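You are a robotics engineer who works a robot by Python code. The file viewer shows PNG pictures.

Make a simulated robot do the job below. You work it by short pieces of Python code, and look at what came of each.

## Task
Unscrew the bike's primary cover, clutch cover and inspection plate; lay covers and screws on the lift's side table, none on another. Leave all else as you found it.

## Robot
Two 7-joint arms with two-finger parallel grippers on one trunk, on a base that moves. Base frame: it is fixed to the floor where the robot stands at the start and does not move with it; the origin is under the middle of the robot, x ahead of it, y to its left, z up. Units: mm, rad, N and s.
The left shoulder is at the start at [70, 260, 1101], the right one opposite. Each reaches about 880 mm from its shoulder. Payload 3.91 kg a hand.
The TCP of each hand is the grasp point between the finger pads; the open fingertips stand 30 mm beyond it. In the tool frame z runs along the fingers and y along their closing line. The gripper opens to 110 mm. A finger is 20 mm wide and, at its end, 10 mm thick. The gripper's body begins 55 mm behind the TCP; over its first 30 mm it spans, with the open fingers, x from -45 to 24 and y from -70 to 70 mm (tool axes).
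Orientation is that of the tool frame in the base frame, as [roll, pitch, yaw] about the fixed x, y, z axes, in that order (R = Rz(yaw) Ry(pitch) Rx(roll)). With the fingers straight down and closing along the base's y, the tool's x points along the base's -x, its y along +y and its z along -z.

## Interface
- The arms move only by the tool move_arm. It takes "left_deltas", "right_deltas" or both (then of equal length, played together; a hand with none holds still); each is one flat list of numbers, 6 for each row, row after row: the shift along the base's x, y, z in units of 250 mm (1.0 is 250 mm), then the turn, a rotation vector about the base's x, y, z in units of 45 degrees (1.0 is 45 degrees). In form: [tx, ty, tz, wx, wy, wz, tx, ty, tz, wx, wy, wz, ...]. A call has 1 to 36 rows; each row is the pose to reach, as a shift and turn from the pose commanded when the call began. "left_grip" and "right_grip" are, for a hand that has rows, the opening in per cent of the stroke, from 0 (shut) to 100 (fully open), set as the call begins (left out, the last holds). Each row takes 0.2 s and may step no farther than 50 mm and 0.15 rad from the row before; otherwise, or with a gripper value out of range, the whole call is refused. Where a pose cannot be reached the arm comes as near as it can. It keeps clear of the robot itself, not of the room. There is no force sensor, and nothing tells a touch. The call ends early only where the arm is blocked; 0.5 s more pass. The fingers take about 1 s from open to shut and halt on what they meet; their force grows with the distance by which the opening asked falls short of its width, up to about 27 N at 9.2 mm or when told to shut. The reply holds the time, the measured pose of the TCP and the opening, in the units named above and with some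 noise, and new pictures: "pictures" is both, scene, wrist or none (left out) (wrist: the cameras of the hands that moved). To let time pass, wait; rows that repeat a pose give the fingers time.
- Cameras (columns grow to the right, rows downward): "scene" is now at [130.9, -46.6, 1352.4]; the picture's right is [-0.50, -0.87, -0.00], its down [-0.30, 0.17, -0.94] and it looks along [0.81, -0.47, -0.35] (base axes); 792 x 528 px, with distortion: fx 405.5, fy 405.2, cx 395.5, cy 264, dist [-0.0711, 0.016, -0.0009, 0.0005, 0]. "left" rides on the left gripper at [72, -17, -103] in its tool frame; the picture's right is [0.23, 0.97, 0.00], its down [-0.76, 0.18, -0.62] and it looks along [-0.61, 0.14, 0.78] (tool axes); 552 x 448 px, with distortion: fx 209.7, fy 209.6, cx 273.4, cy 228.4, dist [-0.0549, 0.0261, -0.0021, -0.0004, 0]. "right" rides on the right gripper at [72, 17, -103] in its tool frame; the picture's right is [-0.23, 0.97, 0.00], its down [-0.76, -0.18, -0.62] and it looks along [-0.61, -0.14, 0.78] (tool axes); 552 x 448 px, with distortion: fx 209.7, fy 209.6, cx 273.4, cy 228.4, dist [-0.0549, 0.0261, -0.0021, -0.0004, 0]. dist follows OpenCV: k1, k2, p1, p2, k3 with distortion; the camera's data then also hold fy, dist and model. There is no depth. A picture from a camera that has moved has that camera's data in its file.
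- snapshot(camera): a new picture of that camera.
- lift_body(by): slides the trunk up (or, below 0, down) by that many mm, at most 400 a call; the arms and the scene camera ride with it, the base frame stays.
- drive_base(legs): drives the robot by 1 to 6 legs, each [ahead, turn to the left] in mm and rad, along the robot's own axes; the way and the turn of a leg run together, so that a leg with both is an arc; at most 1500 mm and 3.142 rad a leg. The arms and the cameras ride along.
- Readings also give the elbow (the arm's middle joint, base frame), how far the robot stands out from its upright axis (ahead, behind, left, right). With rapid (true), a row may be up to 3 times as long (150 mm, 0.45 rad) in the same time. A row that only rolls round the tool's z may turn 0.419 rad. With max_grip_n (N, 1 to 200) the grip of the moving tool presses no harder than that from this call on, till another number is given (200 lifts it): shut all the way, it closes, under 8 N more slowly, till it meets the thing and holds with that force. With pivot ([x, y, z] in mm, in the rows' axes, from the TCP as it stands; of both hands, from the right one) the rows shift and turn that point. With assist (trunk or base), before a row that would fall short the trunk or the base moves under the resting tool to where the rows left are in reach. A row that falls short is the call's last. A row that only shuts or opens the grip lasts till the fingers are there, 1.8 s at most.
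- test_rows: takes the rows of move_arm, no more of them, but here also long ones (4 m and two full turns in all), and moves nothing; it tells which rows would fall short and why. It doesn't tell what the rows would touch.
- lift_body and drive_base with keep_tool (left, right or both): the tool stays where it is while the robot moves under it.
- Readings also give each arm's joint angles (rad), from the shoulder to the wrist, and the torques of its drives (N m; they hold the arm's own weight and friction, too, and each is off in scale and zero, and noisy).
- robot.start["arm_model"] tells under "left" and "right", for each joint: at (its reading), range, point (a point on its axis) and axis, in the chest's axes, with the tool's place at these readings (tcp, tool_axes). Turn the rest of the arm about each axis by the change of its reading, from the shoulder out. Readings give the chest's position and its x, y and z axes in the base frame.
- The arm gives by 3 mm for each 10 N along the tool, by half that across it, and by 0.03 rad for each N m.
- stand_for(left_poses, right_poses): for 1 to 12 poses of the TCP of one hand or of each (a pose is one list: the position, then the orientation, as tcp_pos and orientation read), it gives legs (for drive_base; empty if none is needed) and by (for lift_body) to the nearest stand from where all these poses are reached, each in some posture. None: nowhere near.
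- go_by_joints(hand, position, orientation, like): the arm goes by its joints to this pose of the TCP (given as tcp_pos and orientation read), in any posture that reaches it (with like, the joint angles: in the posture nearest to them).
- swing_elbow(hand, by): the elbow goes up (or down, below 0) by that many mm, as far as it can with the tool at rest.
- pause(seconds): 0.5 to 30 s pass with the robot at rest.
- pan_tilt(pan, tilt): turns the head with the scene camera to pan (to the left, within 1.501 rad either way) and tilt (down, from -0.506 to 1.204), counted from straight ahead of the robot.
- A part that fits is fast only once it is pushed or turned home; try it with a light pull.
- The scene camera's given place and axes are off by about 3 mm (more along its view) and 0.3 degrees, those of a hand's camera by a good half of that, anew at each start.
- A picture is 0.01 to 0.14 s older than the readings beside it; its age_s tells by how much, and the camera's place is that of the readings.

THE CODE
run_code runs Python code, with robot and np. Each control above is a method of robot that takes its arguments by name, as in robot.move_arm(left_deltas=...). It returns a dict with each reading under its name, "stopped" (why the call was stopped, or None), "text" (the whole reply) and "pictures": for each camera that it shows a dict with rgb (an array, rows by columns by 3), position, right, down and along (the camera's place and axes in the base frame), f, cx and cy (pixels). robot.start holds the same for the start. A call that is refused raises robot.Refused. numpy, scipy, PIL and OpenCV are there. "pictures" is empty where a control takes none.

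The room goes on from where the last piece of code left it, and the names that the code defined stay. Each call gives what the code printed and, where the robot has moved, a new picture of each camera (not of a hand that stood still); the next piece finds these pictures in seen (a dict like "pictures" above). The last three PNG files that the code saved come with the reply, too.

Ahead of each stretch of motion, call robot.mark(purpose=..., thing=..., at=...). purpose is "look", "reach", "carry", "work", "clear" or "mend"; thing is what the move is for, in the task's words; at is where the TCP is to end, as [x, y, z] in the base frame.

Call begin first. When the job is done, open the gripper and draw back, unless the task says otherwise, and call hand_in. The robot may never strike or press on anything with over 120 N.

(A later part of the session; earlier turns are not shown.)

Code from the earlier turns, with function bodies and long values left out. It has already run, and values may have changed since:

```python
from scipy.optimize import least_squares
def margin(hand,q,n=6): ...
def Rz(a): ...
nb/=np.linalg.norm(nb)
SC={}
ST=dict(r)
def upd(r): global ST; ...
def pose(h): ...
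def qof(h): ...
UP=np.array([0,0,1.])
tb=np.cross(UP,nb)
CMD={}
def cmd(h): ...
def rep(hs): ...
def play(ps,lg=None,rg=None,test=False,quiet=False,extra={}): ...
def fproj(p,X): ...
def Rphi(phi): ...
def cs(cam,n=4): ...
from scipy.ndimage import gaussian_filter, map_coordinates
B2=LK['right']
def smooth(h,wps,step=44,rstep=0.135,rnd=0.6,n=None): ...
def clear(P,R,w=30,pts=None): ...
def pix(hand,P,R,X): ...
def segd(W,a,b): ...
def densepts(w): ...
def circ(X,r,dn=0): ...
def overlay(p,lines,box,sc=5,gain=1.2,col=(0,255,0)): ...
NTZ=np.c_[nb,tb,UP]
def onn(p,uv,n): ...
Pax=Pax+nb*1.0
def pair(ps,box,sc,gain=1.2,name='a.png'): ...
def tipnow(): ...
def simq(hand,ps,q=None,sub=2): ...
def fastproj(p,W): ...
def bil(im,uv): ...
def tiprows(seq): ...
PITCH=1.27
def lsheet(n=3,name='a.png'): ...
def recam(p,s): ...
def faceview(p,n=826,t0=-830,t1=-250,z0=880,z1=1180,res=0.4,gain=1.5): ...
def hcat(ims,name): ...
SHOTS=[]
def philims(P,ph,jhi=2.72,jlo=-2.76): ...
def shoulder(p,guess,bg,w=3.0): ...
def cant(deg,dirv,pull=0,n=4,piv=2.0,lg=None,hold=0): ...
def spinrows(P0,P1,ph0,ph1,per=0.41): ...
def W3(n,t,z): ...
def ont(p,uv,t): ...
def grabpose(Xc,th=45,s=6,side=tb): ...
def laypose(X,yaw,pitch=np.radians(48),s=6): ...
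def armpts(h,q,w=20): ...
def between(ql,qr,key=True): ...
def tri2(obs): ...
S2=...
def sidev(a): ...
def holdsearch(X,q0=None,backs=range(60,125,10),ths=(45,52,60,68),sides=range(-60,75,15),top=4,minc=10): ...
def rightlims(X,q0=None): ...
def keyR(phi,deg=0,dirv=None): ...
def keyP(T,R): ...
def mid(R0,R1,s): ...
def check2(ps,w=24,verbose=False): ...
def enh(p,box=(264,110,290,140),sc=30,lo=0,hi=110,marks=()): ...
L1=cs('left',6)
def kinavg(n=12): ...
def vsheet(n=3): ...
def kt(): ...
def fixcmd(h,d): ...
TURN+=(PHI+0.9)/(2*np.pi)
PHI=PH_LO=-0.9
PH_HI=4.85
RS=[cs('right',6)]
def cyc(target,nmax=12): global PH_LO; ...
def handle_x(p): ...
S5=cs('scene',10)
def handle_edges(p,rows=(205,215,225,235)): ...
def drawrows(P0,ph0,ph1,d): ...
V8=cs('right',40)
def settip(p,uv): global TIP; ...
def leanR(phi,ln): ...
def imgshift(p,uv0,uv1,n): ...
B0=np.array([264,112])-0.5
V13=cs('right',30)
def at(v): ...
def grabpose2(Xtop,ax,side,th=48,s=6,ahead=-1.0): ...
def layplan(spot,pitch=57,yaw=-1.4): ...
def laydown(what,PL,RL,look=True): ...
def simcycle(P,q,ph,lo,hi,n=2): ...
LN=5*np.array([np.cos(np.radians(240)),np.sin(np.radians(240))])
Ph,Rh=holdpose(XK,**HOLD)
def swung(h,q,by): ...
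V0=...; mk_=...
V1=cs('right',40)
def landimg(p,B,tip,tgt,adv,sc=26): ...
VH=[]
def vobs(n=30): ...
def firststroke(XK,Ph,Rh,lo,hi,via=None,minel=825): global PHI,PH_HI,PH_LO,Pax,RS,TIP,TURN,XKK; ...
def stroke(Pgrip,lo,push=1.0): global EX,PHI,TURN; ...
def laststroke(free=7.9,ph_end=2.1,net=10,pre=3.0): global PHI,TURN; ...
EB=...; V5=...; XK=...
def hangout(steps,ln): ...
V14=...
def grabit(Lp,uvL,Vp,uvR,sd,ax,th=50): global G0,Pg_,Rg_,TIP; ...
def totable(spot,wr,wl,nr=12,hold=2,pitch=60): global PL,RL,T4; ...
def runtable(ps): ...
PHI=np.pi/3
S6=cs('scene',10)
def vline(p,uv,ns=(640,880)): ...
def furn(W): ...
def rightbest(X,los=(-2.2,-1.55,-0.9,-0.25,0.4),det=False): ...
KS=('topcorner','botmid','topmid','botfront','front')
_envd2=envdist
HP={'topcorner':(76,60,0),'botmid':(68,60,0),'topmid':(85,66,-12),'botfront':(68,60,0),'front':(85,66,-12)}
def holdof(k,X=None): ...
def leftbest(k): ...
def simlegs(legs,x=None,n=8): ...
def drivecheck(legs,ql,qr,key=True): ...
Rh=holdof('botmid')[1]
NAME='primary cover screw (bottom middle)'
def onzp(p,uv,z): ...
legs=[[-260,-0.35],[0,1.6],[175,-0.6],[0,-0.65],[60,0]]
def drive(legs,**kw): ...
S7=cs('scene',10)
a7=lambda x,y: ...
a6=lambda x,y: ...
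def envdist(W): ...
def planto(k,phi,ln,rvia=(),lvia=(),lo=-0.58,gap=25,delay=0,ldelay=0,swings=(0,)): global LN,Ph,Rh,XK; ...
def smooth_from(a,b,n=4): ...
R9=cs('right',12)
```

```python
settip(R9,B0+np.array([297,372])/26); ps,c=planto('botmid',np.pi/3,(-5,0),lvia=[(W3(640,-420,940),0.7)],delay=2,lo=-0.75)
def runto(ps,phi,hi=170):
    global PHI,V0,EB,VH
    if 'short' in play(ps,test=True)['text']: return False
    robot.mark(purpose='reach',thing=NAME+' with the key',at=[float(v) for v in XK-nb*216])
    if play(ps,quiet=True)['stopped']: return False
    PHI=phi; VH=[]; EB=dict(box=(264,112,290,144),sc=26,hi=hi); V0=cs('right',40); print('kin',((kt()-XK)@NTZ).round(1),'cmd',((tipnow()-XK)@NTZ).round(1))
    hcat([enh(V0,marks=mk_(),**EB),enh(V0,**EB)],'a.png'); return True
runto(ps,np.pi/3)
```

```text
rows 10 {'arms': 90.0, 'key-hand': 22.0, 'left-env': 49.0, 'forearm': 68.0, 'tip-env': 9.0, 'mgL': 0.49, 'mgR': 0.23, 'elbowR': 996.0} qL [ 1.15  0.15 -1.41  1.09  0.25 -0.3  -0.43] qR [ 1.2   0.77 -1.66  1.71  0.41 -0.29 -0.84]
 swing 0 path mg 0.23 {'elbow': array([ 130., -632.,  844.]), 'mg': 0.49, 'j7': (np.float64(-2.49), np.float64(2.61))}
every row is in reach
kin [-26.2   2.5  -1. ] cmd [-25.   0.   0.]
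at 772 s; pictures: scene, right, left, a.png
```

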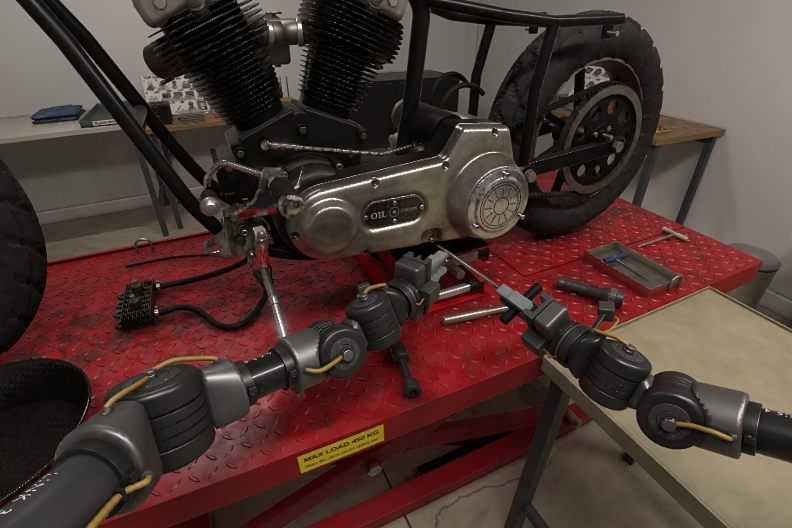

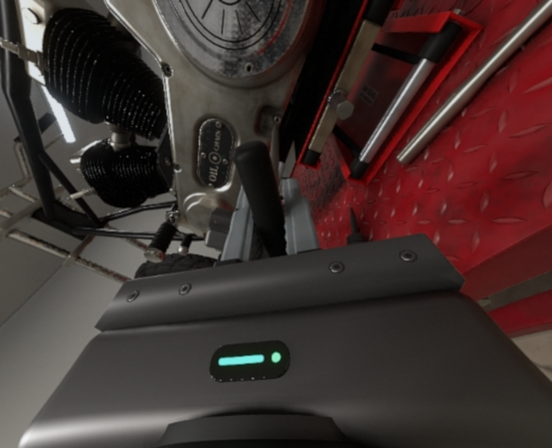

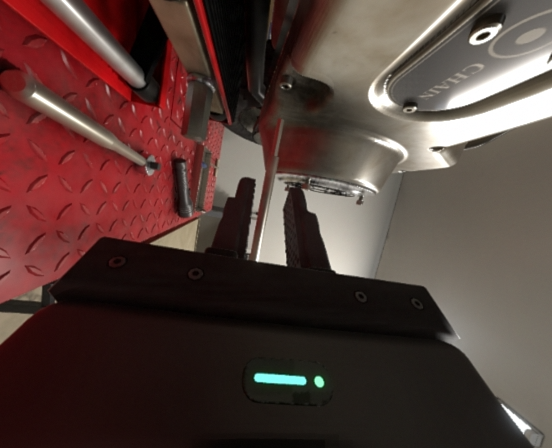

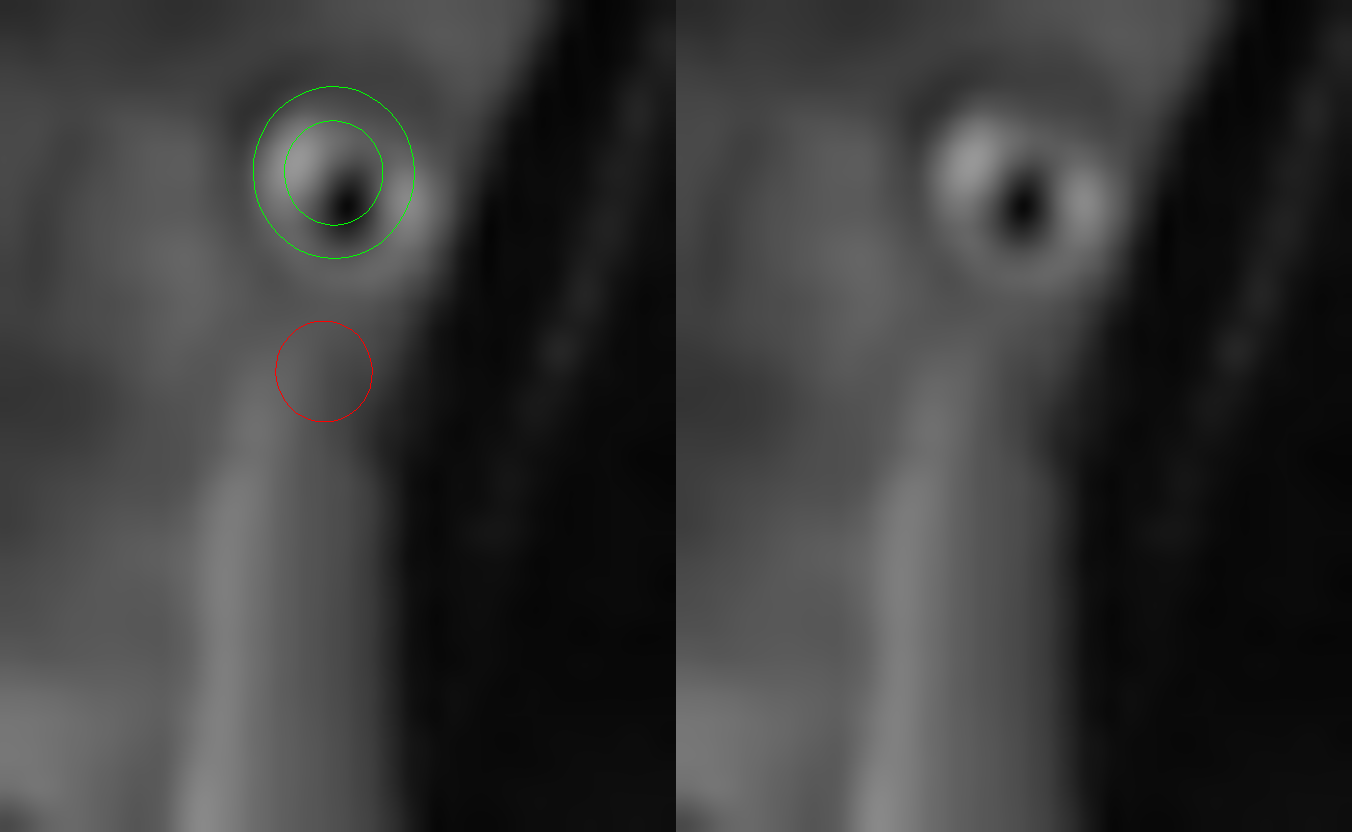

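```python
def near(p,tip,sock,gap=7,inw=0.0,B=None):
    """correct from the picture and go to `gap` before the socket"""
    global XK,V1,L1
    B=B0 if B is None else B; settip(p,B+np.array(tip)/26); XK=onn(p,np.array([B+np.array(sock)/26]),831.5)[0]
    d=(XK-nb*gap-kt())@NTZ; d[1:]-=LN/np.linalg.norm(LN)*inw; tiprows([(d*s,0) for s in(0.45,0.85,1)])
    V1=cs('right',40); L1=cs('left',8); print('XK',(XK@NTZ).round(1),'kin',((kt()-XK)@NTZ).round(1),'cmd',((tipnow()-XK)@NTZ).round(1))
    u,v=fproj(L1,XK)[0]; hcat([enh(V1,**EB),overlay(L1,[],(int(u)-22,int(v)-20,int(u)+22,int(v)+44),13,gain=1.6)],'a.png')
near(V0,(296,374),(348,203),inw=0.8)
```

```text
XK [ 831.5 -582.8  925.9] kin [-8.   1.   1.3] cmd [-5.8 -1.7  1. ]
at 774 s; pictures: scene, right, a.png
```

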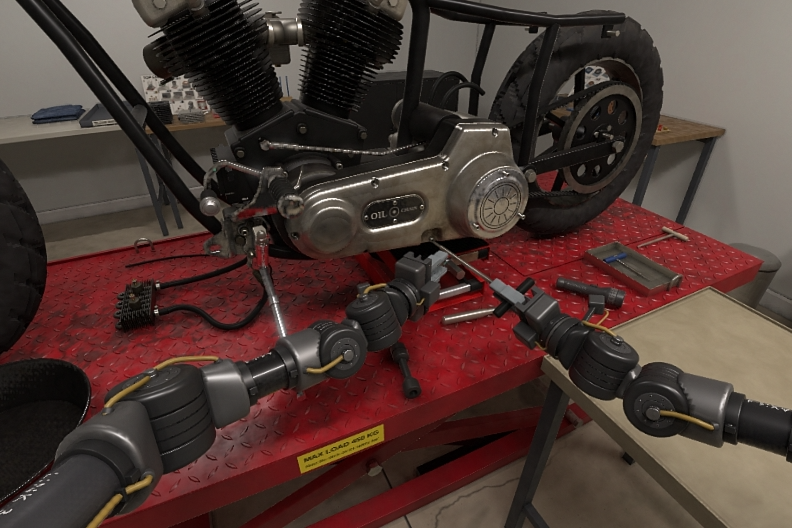

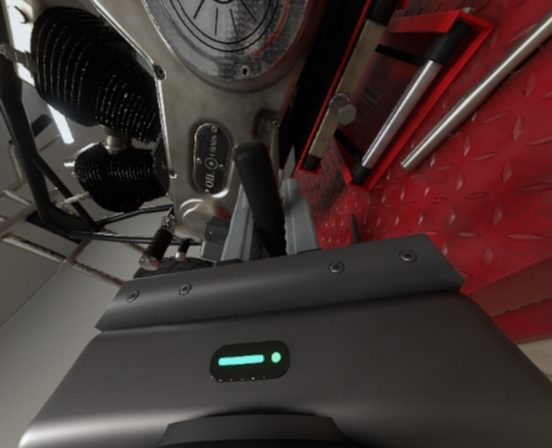

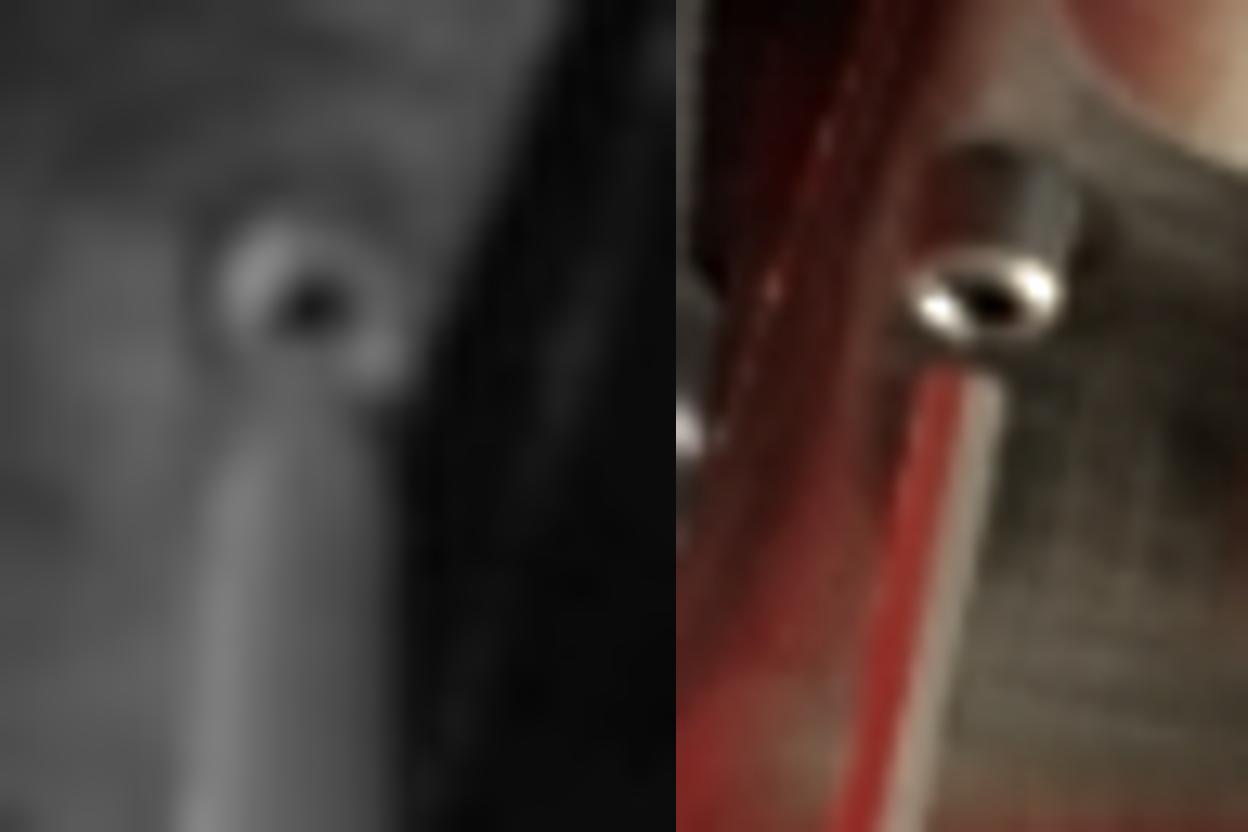

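```python
def relvec(tipR,sockR,tipL,sockL):
    u,v=fproj(L1,XK)[0]; BL=np.array([int(u)-22,int(v)-20])-0.5; fl=lambda a:BL+(np.array(a)-[676,0])/13
    dR=(np.array(tipR)-np.array(sockR))/26; dL=fl(tipL)-fl(sockL)
    f=lambda x:np.r_[(fastproj(V1,XK+NTZ@x)-fastproj(V1,XK)-dR)/0.35,(fastproj(L1,XK+NTZ@x)-fastproj(L1,XK)-dL)/0.4]
    o=least_squares(f,np.array([-7.,0,0])); print('tip - socket',o.x.round(2),'res',o.fun.round(1)); return o.x
def seat(rv,inw=1.1):
    dd=np.r_[0,LN/np.linalg.norm(LN)]; d=-dd*inw+[0.5,0,0.1]-rv
    tiprows([(d*[0.6,1,1],0),(d,0)]); p,k0=vobs()
    tiprows([(dd*1.4+[0.3,0,0],0),(dd*3.0+[0.5,0,0],0)]); p,k=vobs()
    return dd
def lsee(name='b.png'):
    p=cs('left',6); u,v=fproj(L1,XK)[0]; LH.append(overlay(p,[],(int(u)-20,int(v)-16,int(u)+20,int(v)+28),13,gain=1.6)); hcat(LH[-3:],name)
LH=[]; rv=relvec((298,376),(312,312),(963,385),(985,298)); dd=seat(rv); vsheet(); lsee()
```

```text
tip - socket [-5.83  1.64 -0.29] res [0.8 0.2 0.5 0.1]
kin [-0.7  0.3  1.7] cmd [ 0.5 -2.2  1.4]
kin [-1.4 -0.6  1.9] cmd [ 1.  -5.2  1.4]
at 776 s; pictures: scene, right, a.png, b.png
```

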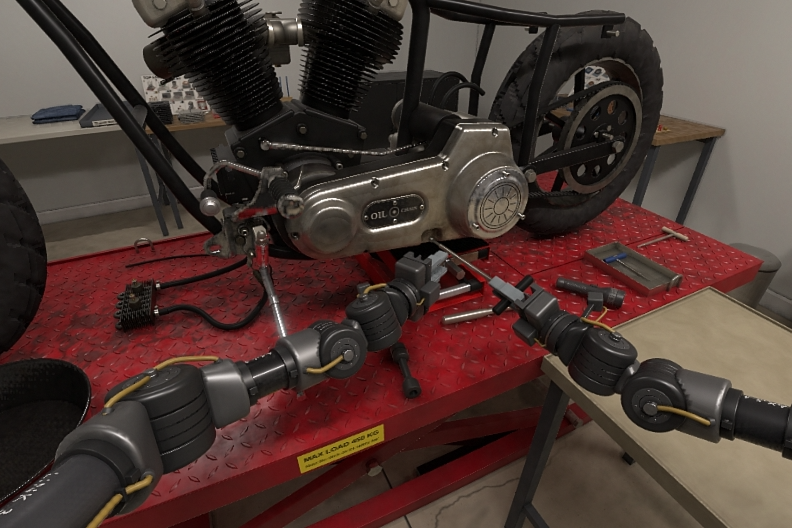

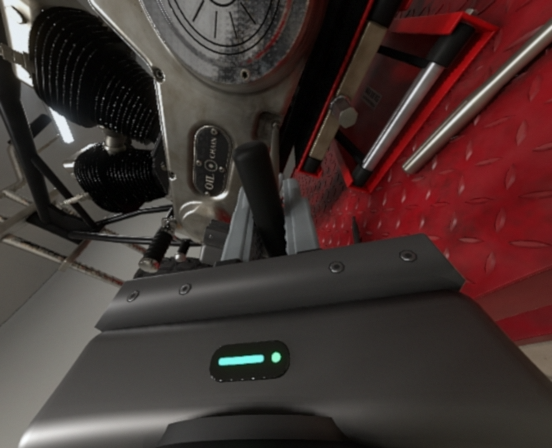

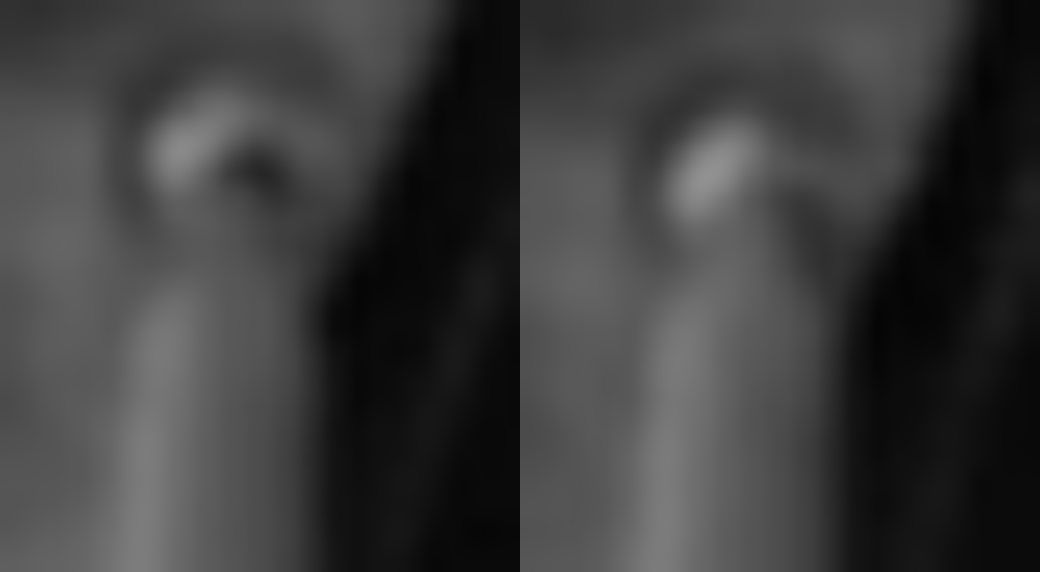

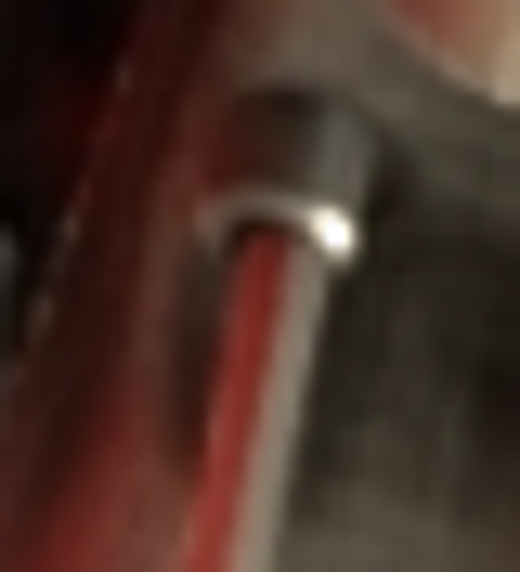

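```python
def pushin(dd,k_contact):
    tiprows([(dd*0.6+[0.6,0,0],0),(dd*0.4+[2.6,0,0],0)]); p,k=vobs()
    if k[0]>k_contact+1.5: tiprows([([2.6,0,0]-dd*1.2,0)]); p,k=vobs()
    vsheet(); lsee(); return k
k=pushin(dd,-1.2)
```

```text
kin [-1.  -1.8  2.2] cmd [ 3.6 -5.6  1.4]
at 776 s; pictures: scene, a.png, b.png
```

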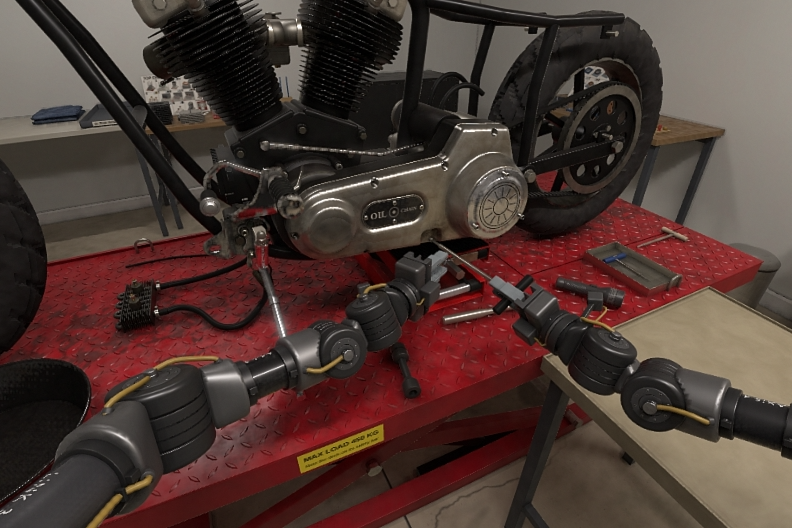

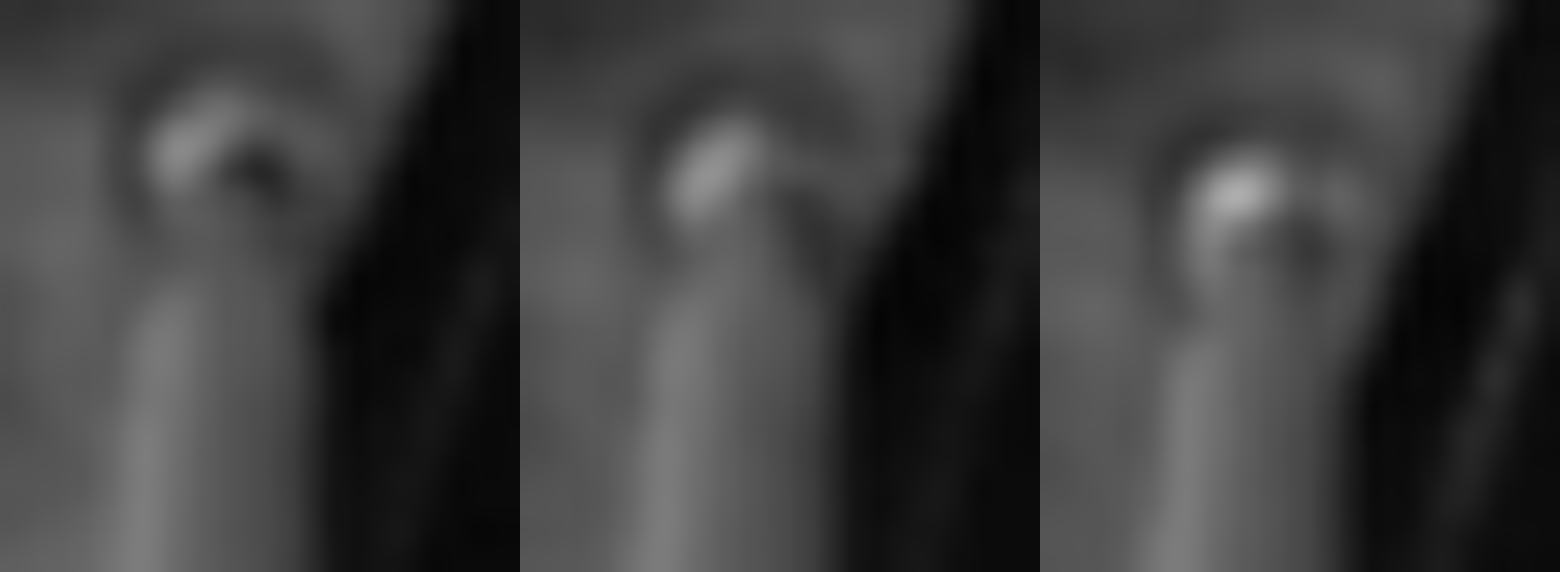

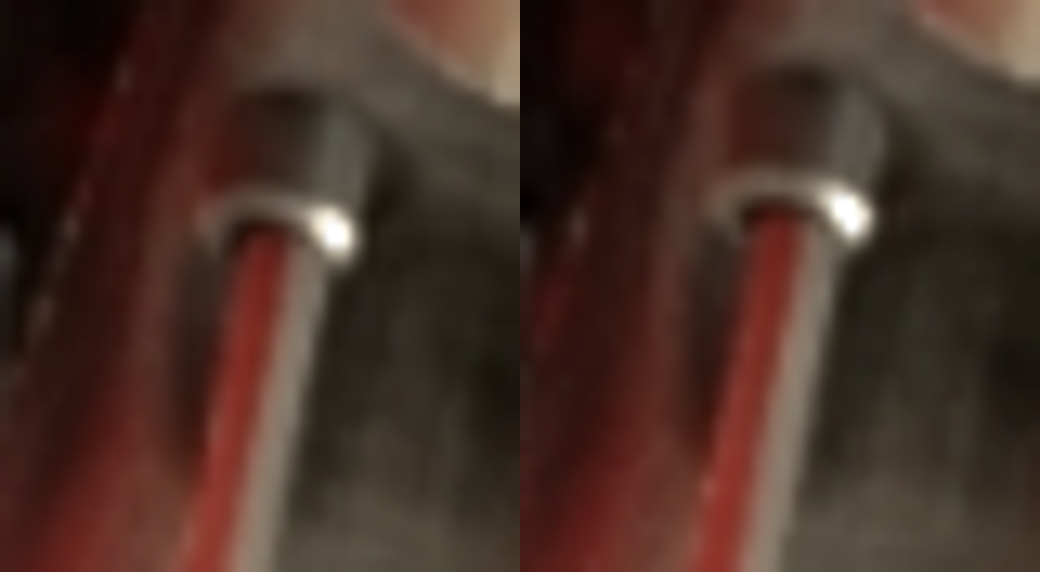

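```python
tiprows([([-2.6,0,-0.3],-0.14),([-2.8,-0.8,-0.7],-0.28),([-2.6,-1.2,-0.8],-0.14),([-2.2,-1.2,-0.8],0)]); p,k=vobs(); vsheet(); lsee()
```

```text
kin [ 0.9 -4.9  0.2] cmd [ 1.4 -6.8  0.6]
at 778 s; pictures: scene, a.png, b.png
```

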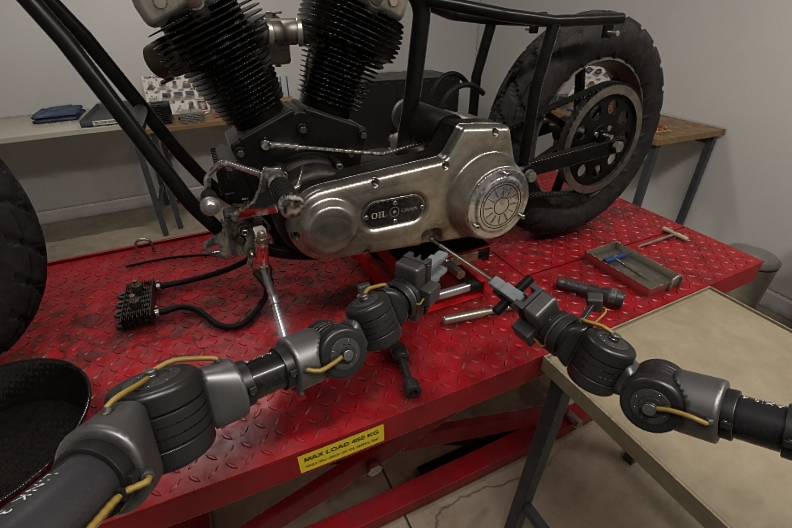

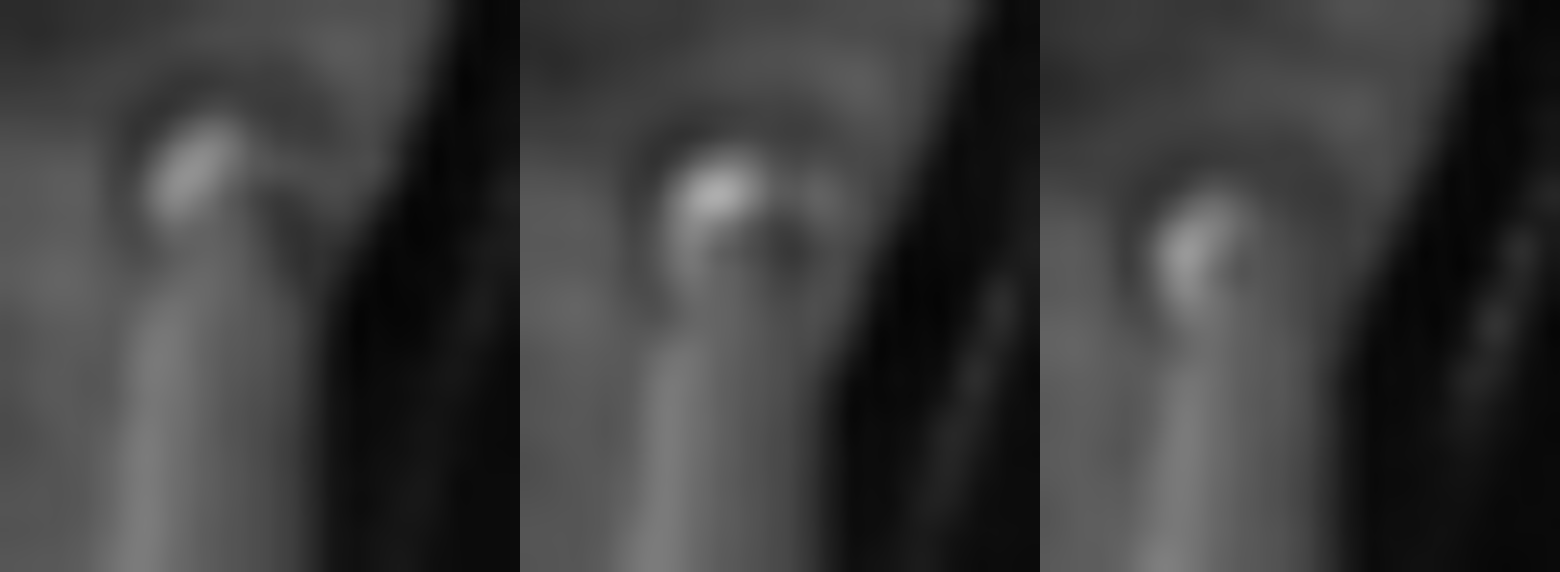

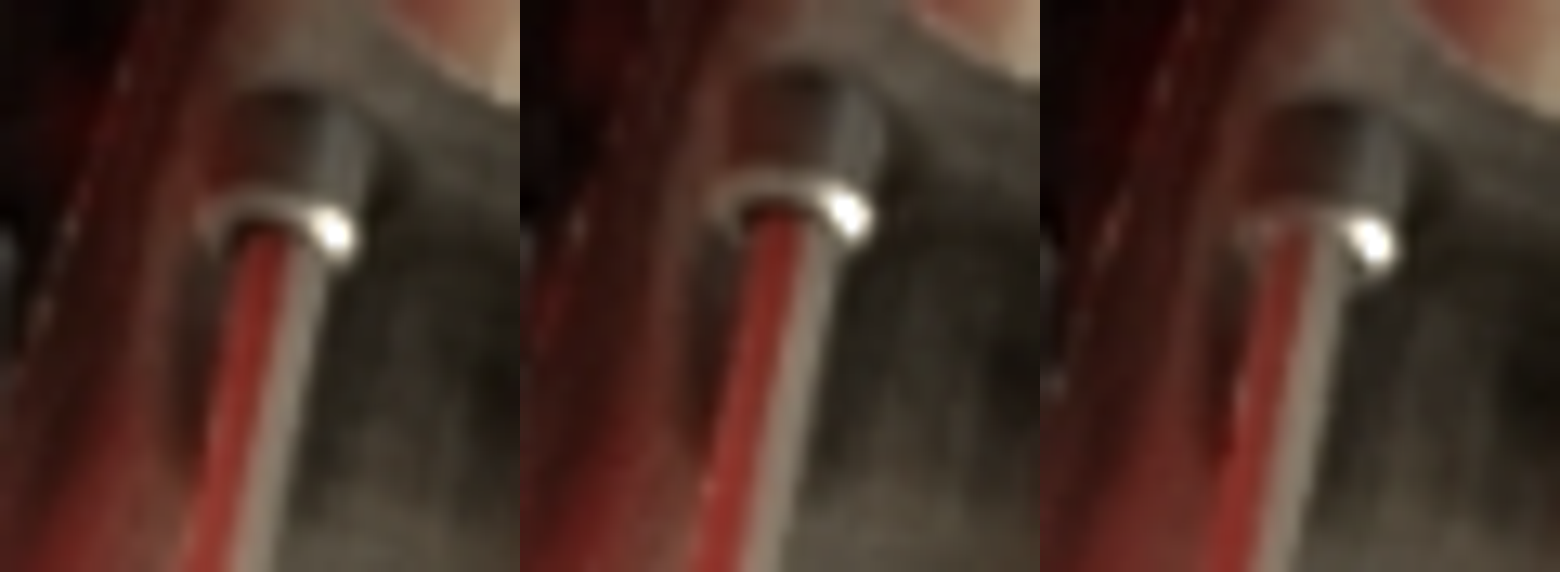

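```python
tiprows([([2,1,0],0),([4,2,0],0)]); p,k=vobs()
if k[0]>2.3:
    fixcmd('right',[0,2.2,0.3]); XK=XK+nb*(k[0]-4.3)*0.8
    ok=firststroke(XK,Ph,Rh,-0.75,5.0); SAG=0; EX=2
    if ok:
        LS=[cs('left',4)]; ok=cyc(TURN+3); LS.append(cs('left',4)); print(ok,TURN,[handle_edges(p)[2,0].round(1) for p in RS]); pair([RS[0]]+RS[-2:],(225,120,310,240),5,gain=1.6,name='b.png'); lsheet(2)
```

```text
kin [ 3.  -3.6  1.3] cmd [ 5.4 -4.8  0.6]
rows 7 {'arms': 44.0, 'key-hand': 7.0, 'left-env': 21.0, 'forearm': 67.0, 'tip-env': -20.0, 'mgL': 0.36, 'mgR': 0.49, 'elbowR': 988.0} qL [ 1.2  -0.04 -1.37  0.7   0.2  -0.1  -0.4 ] qR [ 1.43  0.62 -2.05  1.66  0.64 -0.53 -2.51]
{'elbow': array([ 130., -629.,  839.]), 'mg': 0.51, 'j7': (np.float64(-2.51), np.float64(2.6))}
every row is in reach
left t 782.4 pos [ 813.3 -499.3  926.2] err [ 1.4  1.4 -1.7] rot err [-0.     0.006 -0.006] w 7.9 q [ 1.2  -0.03 -1.36  0.71  0.19 -0.1  -0.4 ]
t 792.0 turns 1.26 elbow 842 1045 w 16.1 8.0 j7 2.616 -2.51 mg 0.49 lag [3.1 0.8 0.9] 
t 801.5 turns 2.26 elbow 844 1047 w 16.3 7.8 j7 2.628 -2.508 mg 0.48 lag [ 2.3 -1.1  1.6] 
t 811.2 turns 3.26 elbow 852 1049 w 15.8 7.8 j7 2.644 -2.505 mg 0.46 lag [ 3.5 -0.6  2.5] 
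True 3.260568083090885 [np.float32(256.6), np.float32(256.5), np.float32(256.6), np.float32(256.6)]
at 811 s; pictures: scene, right, left, b.png, a.png
```

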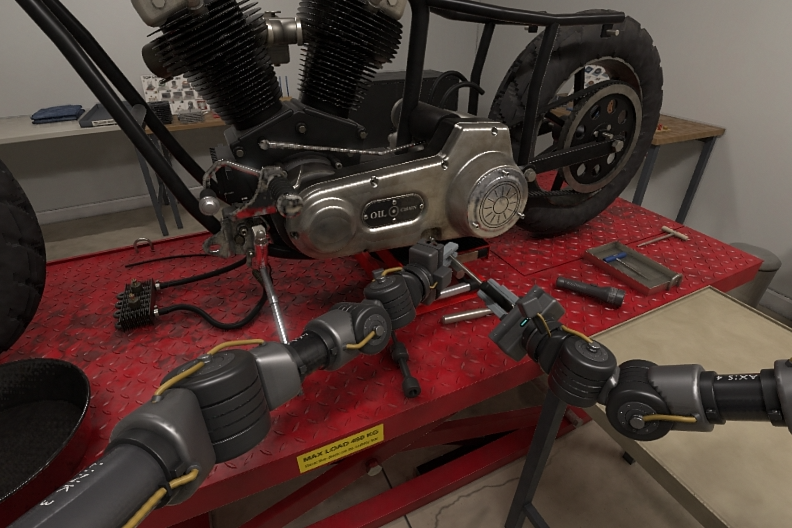

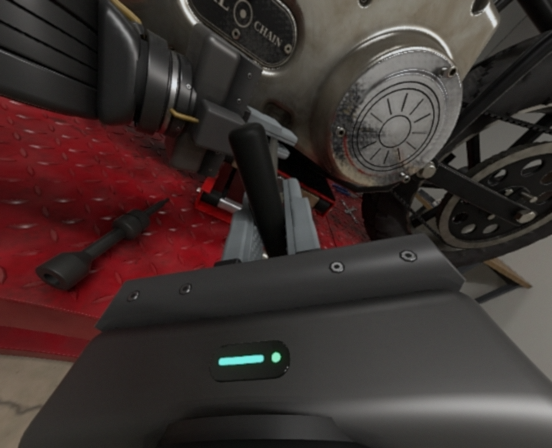

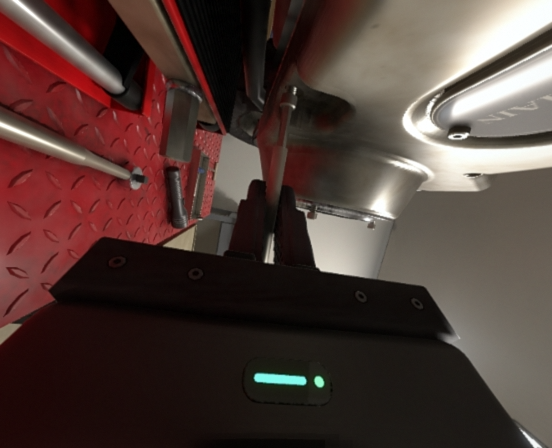

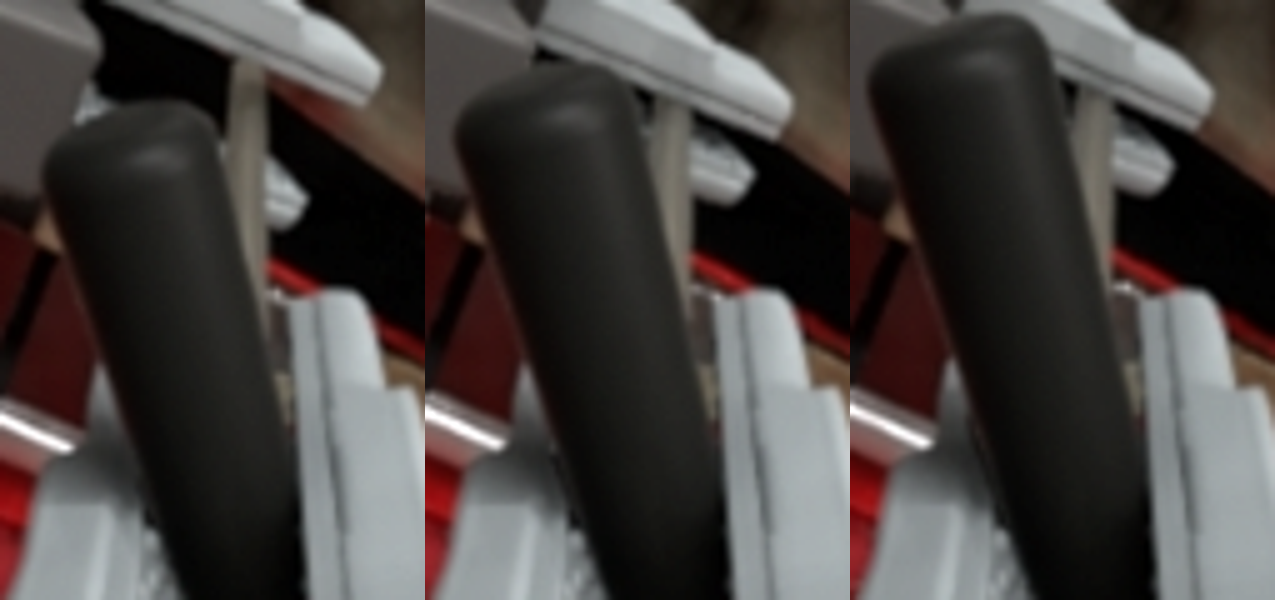

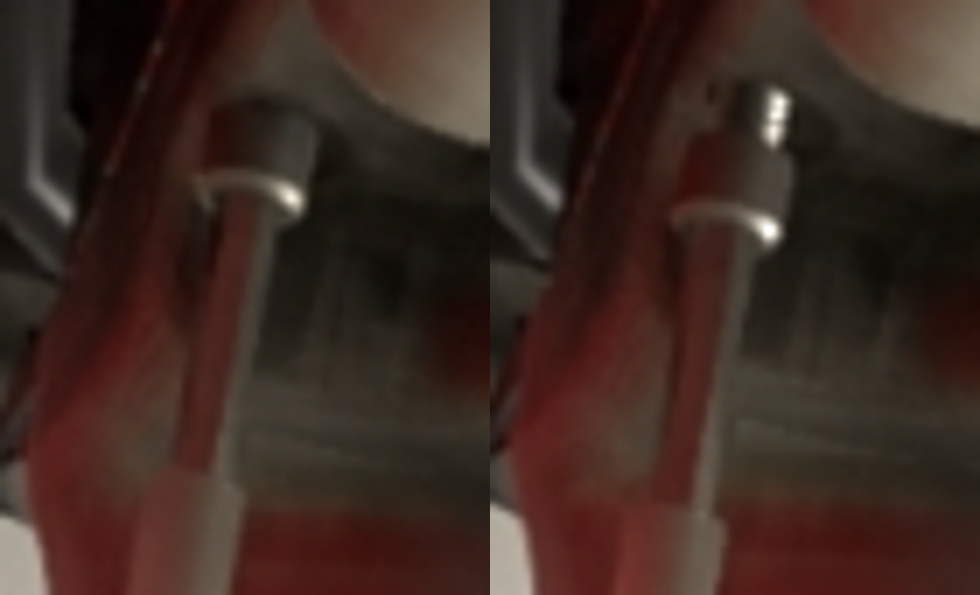

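```python
def handle_x(p):
    im=gaussian_filter(p['rgb'].astype(np.float32),(0.5,0.5,0)); xs=np.arange(26,62,0.25); g=0
    for y in(0,2,4):
        uv=pix('right',np.zeros(3),np.eye(3),np.c_[xs,np.full(len(xs),y),np.full(len(xs),-2.5)]); pr=bil(im,uv); g=g+np.linalg.norm(pr[4:]-pr[:-4],axis=1)/3
    ref=np.median(bil(im,uv)[:20]); th=max(5,0.28*ref); i=int(np.argmax(g>th)); i+=int(np.argmax(g[i:i+5])); return float(xs[i+2])
print([round(handle_x(p),1) for p in RS],[round(handle_x(p),1) for p in(V0,V1,V5,V8,V13,V14,R9,B2,SHOTS[0])])
```

```text
[40.5, 42.5, 44.8, 50.0] [45.0, 45.0, 45.2, 42.5, 42.5, 45.2, 45.0, 40.8, 45.8]
at 811 s; pictures: none, as the robot has not moved
```

```python
S8=cs('scene',12); Pq,Rq=pose('right'); u,v=fproj(S8,Pq)[0]
L=[np.array([Pq+Rq@[x,-9,-10],Pq+Rq@[x,9,-10]]) for x in(-60,-50,-40,0,40,50,60)]+[np.array([XKK,XKK-nb*230]),np.array([Pq+Rq@[0,0,-10],Pq+Rq@[0,0,60]])]
hcat([overlay(S8,L,(int(u)-45,int(v)-45,int(u)+35,int(v)+45),9,gain=1.6),overlay(S8,[],(int(u)-45,int(v)-45,int(u)+35,int(v)+45),9,gain=1.6)],'a.png'); print(((Pq-Pax)@NTZ).round(1))
```

```text
[-6.4  0.6 -2.5]
at 811 s; pictures: a.png
```

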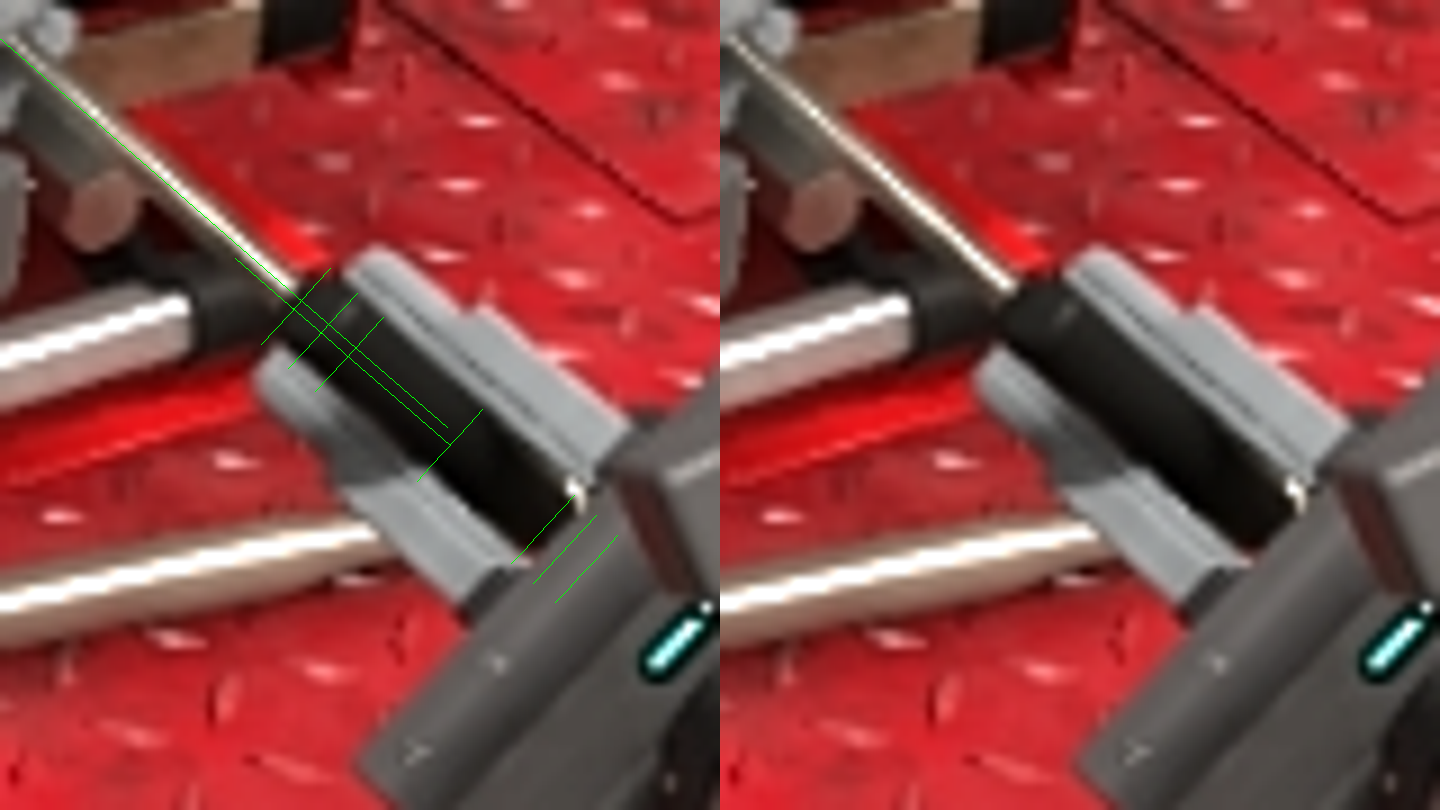

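```python
HX0=41.5; SAGD=tb; SAG=2.5; fixcmd('right',[0,0,-1.2])
def cyc(target,nmax=12):
    global EX
    for i in range(nmax):
        if TURN>target-0.12: break
        lo=min(max(PH_LO,PHI+2*np.pi*(1-(target-TURN))),PH_HI-0.3); hx=handle_x(RS[-1]); EX=float(np.clip(hx-HX0,-6,9))
        if not stroke(Pax-nb*(1.0+TURN*PITCH),lo): return False
        RS.append(cs('right',6)); e=handle_edges(RS[-1])[2,0]; print('hx',hx,'edge',round(float(e),1))
        if abs(ST['right_gripper_width']-16)>1.5 or abs(e-256.2)>1.2: print('grip odd'); return False
    EX=float(np.clip(handle_x(RS[-1])-HX0,-6,9)); return True
robot.mark(purpose='work',thing='unscrew '+NAME,at=[float(v) for v in Pax-nb*10])
ok=cyc(TURN+4); LS.append(cs('left',4)); print(ok,TURN,EX); pair(RS[-3:],(225,120,310,240),5,gain=1.6,name='b.png'); lsheet(3)
```

```text
t 820.6 turns 4.26 elbow 850 1052 w 16.0 7.7 j7 2.655 -2.503 mg 0.46 lag [ 3.5  1.  -0.2] hx 50.0 edge 256.7
t 829.8 turns 5.26 elbow 856 1052 w 16.1 7.8 j7 2.67 -2.505 mg 0.45 lag [2.6 1.  1.7] hx 35.5 edge 256.6
t 839.1 turns 6.26 elbow 857 1055 w 15.7 7.8 j7 2.679 -2.501 mg 0.44 lag [ 2.6 -0.5  0.2] hx 48.75 edge 256.6
t 848.5 turns 7.26 elbow 862 1057 w 15.7 7.8 j7 2.69 -2.501 mg 0.43 lag [3.4 0.1 0.8] hx 37.0 edge 256.6
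True 7.2605680830908845 5.5
at 848 s; pictures: scene, right, b.png, a.png
```

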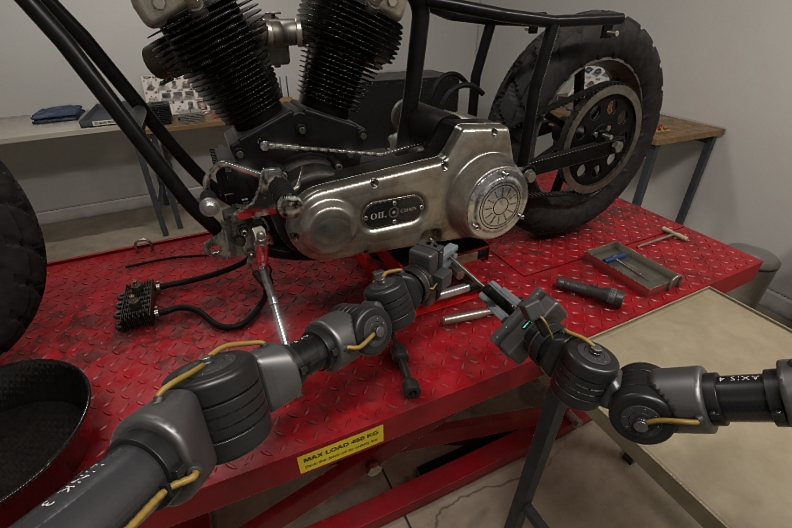

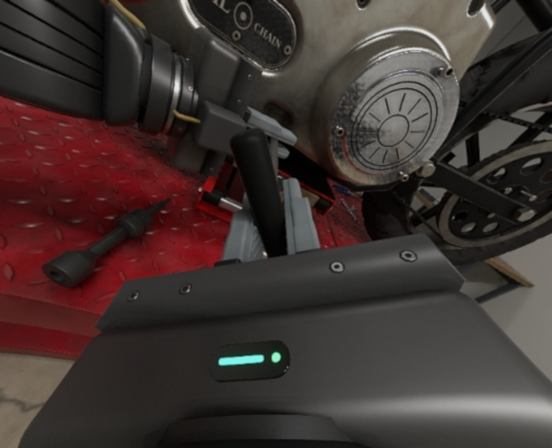

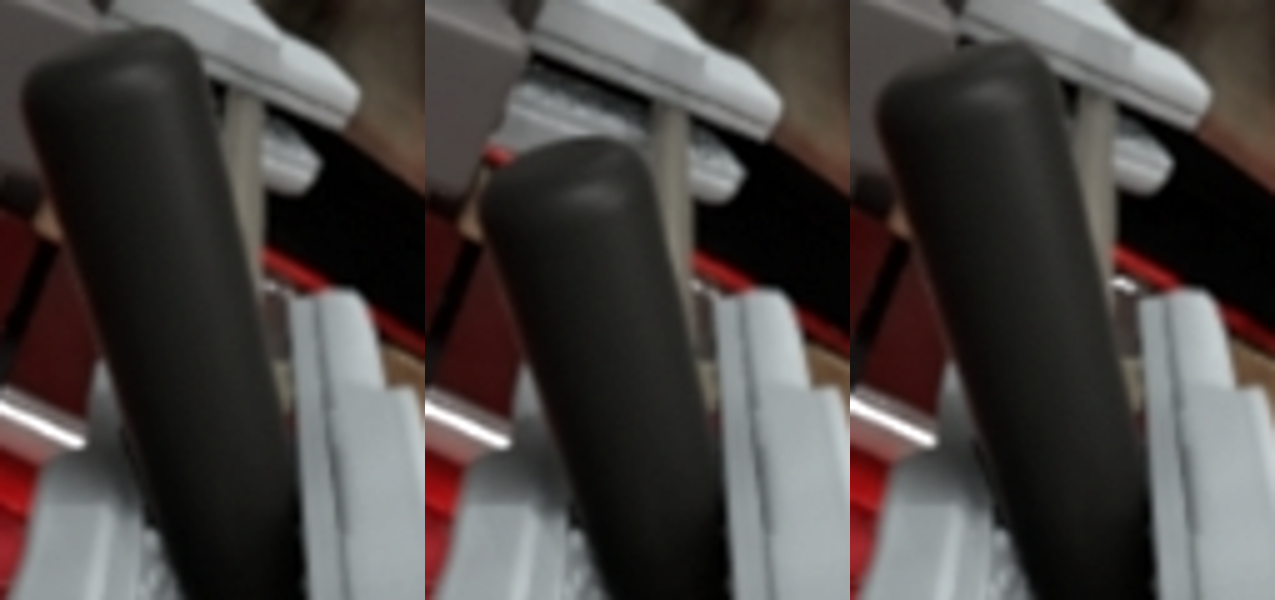

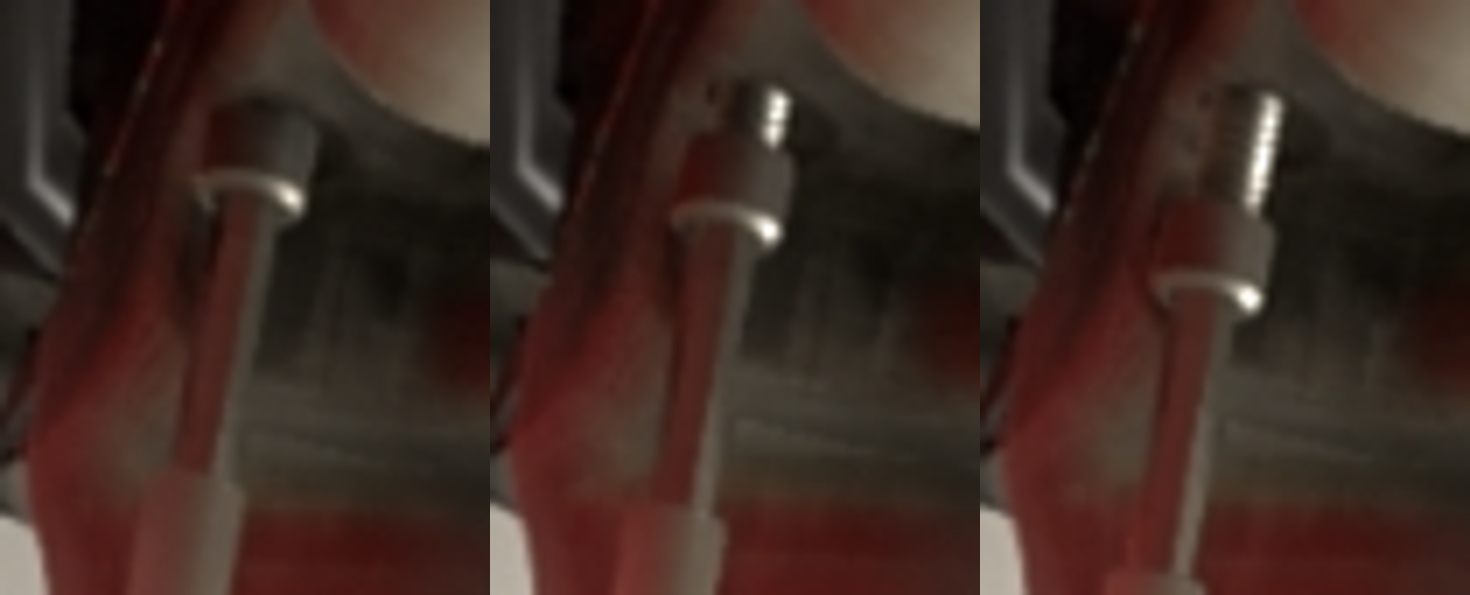

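```python
def cyc(target,nmax=12):
    global EX,SAG
    for i in range(nmax):
        if TURN>target-0.12: break
        lo=min(max(PH_LO,PHI+2*np.pi*(1-(target-TURN))),PH_HI-0.3); EX=0
        if not stroke(Pax-nb*(1.0+TURN*PITCH),lo): return False
        RS.append(cs('right',6)); e=handle_edges(RS[-1])[2,0]; hx=handle_x(RS[-1]); SAG=float(np.clip(SAG+0.45*(hx-HX0+0.5),-9,9)); print('hx',hx,'edge',round(float(e),1),'sag',round(SAG,1))
        if abs(ST['right_gripper_width']-16)>1.5 or abs(e-256.3)>1.2: print('grip odd'); return False
    return True
def freeit(free=7.9,d=4.4):
    global PHI,TURN
    t_end=TURN+1+(PHI-PH_LO)/(2*np.pi); lo=min(PH_LO+(t_end-free)*2*np.pi,PH_HI-0.5)
    if not stroke(Pax-nb*(1.0+TURN*PITCH),lo): return False
    rr=drawrows(cmd('right')[0],lo,PH_LO,d); r=play({'right':rr},quiet=True); PHI=PH_LO; TURN=t_end; LS.append(cs('left',4)); print('tip',((kt()-XKK)@NTZ).round(1)); return not r['stopped']
def keyout(d=6):
    P,R=cmd('right'); Pl,Rl=cmd('left'); robot.mark(purpose='clear',thing='key out of the '+NAME,at=[float(v) for v in P-nb*30])
    play({'left':[(Pl,Rl)]*5,'right':[(P,R)]*2+[(P-nb*d*s,R) for s in(0.3,0.65,1)]},lg=24,quiet=True); LS.append(cs('left',4))
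SAG=5; EX=0
if freeit(): keyout(); pair(LS[-3:],(int(fproj(LS[0],XKK)[0][0])-35,int(fproj(LS[0],XKK)[0][1])-28,int(fproj(LS[0],XKK)[0][0])+35,int(fproj(LS[0],XKK)[0][1])+57),7,gain=1.5)
```

```text
t 856.8 turns 7.9 elbow 864 982 w 16.1 7.8 j7 2.698 -0.443 mg 0.79 lag [ 1.7 -0.5 -0.6] tip [-6.9 -0.2  0.7]
at 861 s; pictures: scene, right, left, a.png
```

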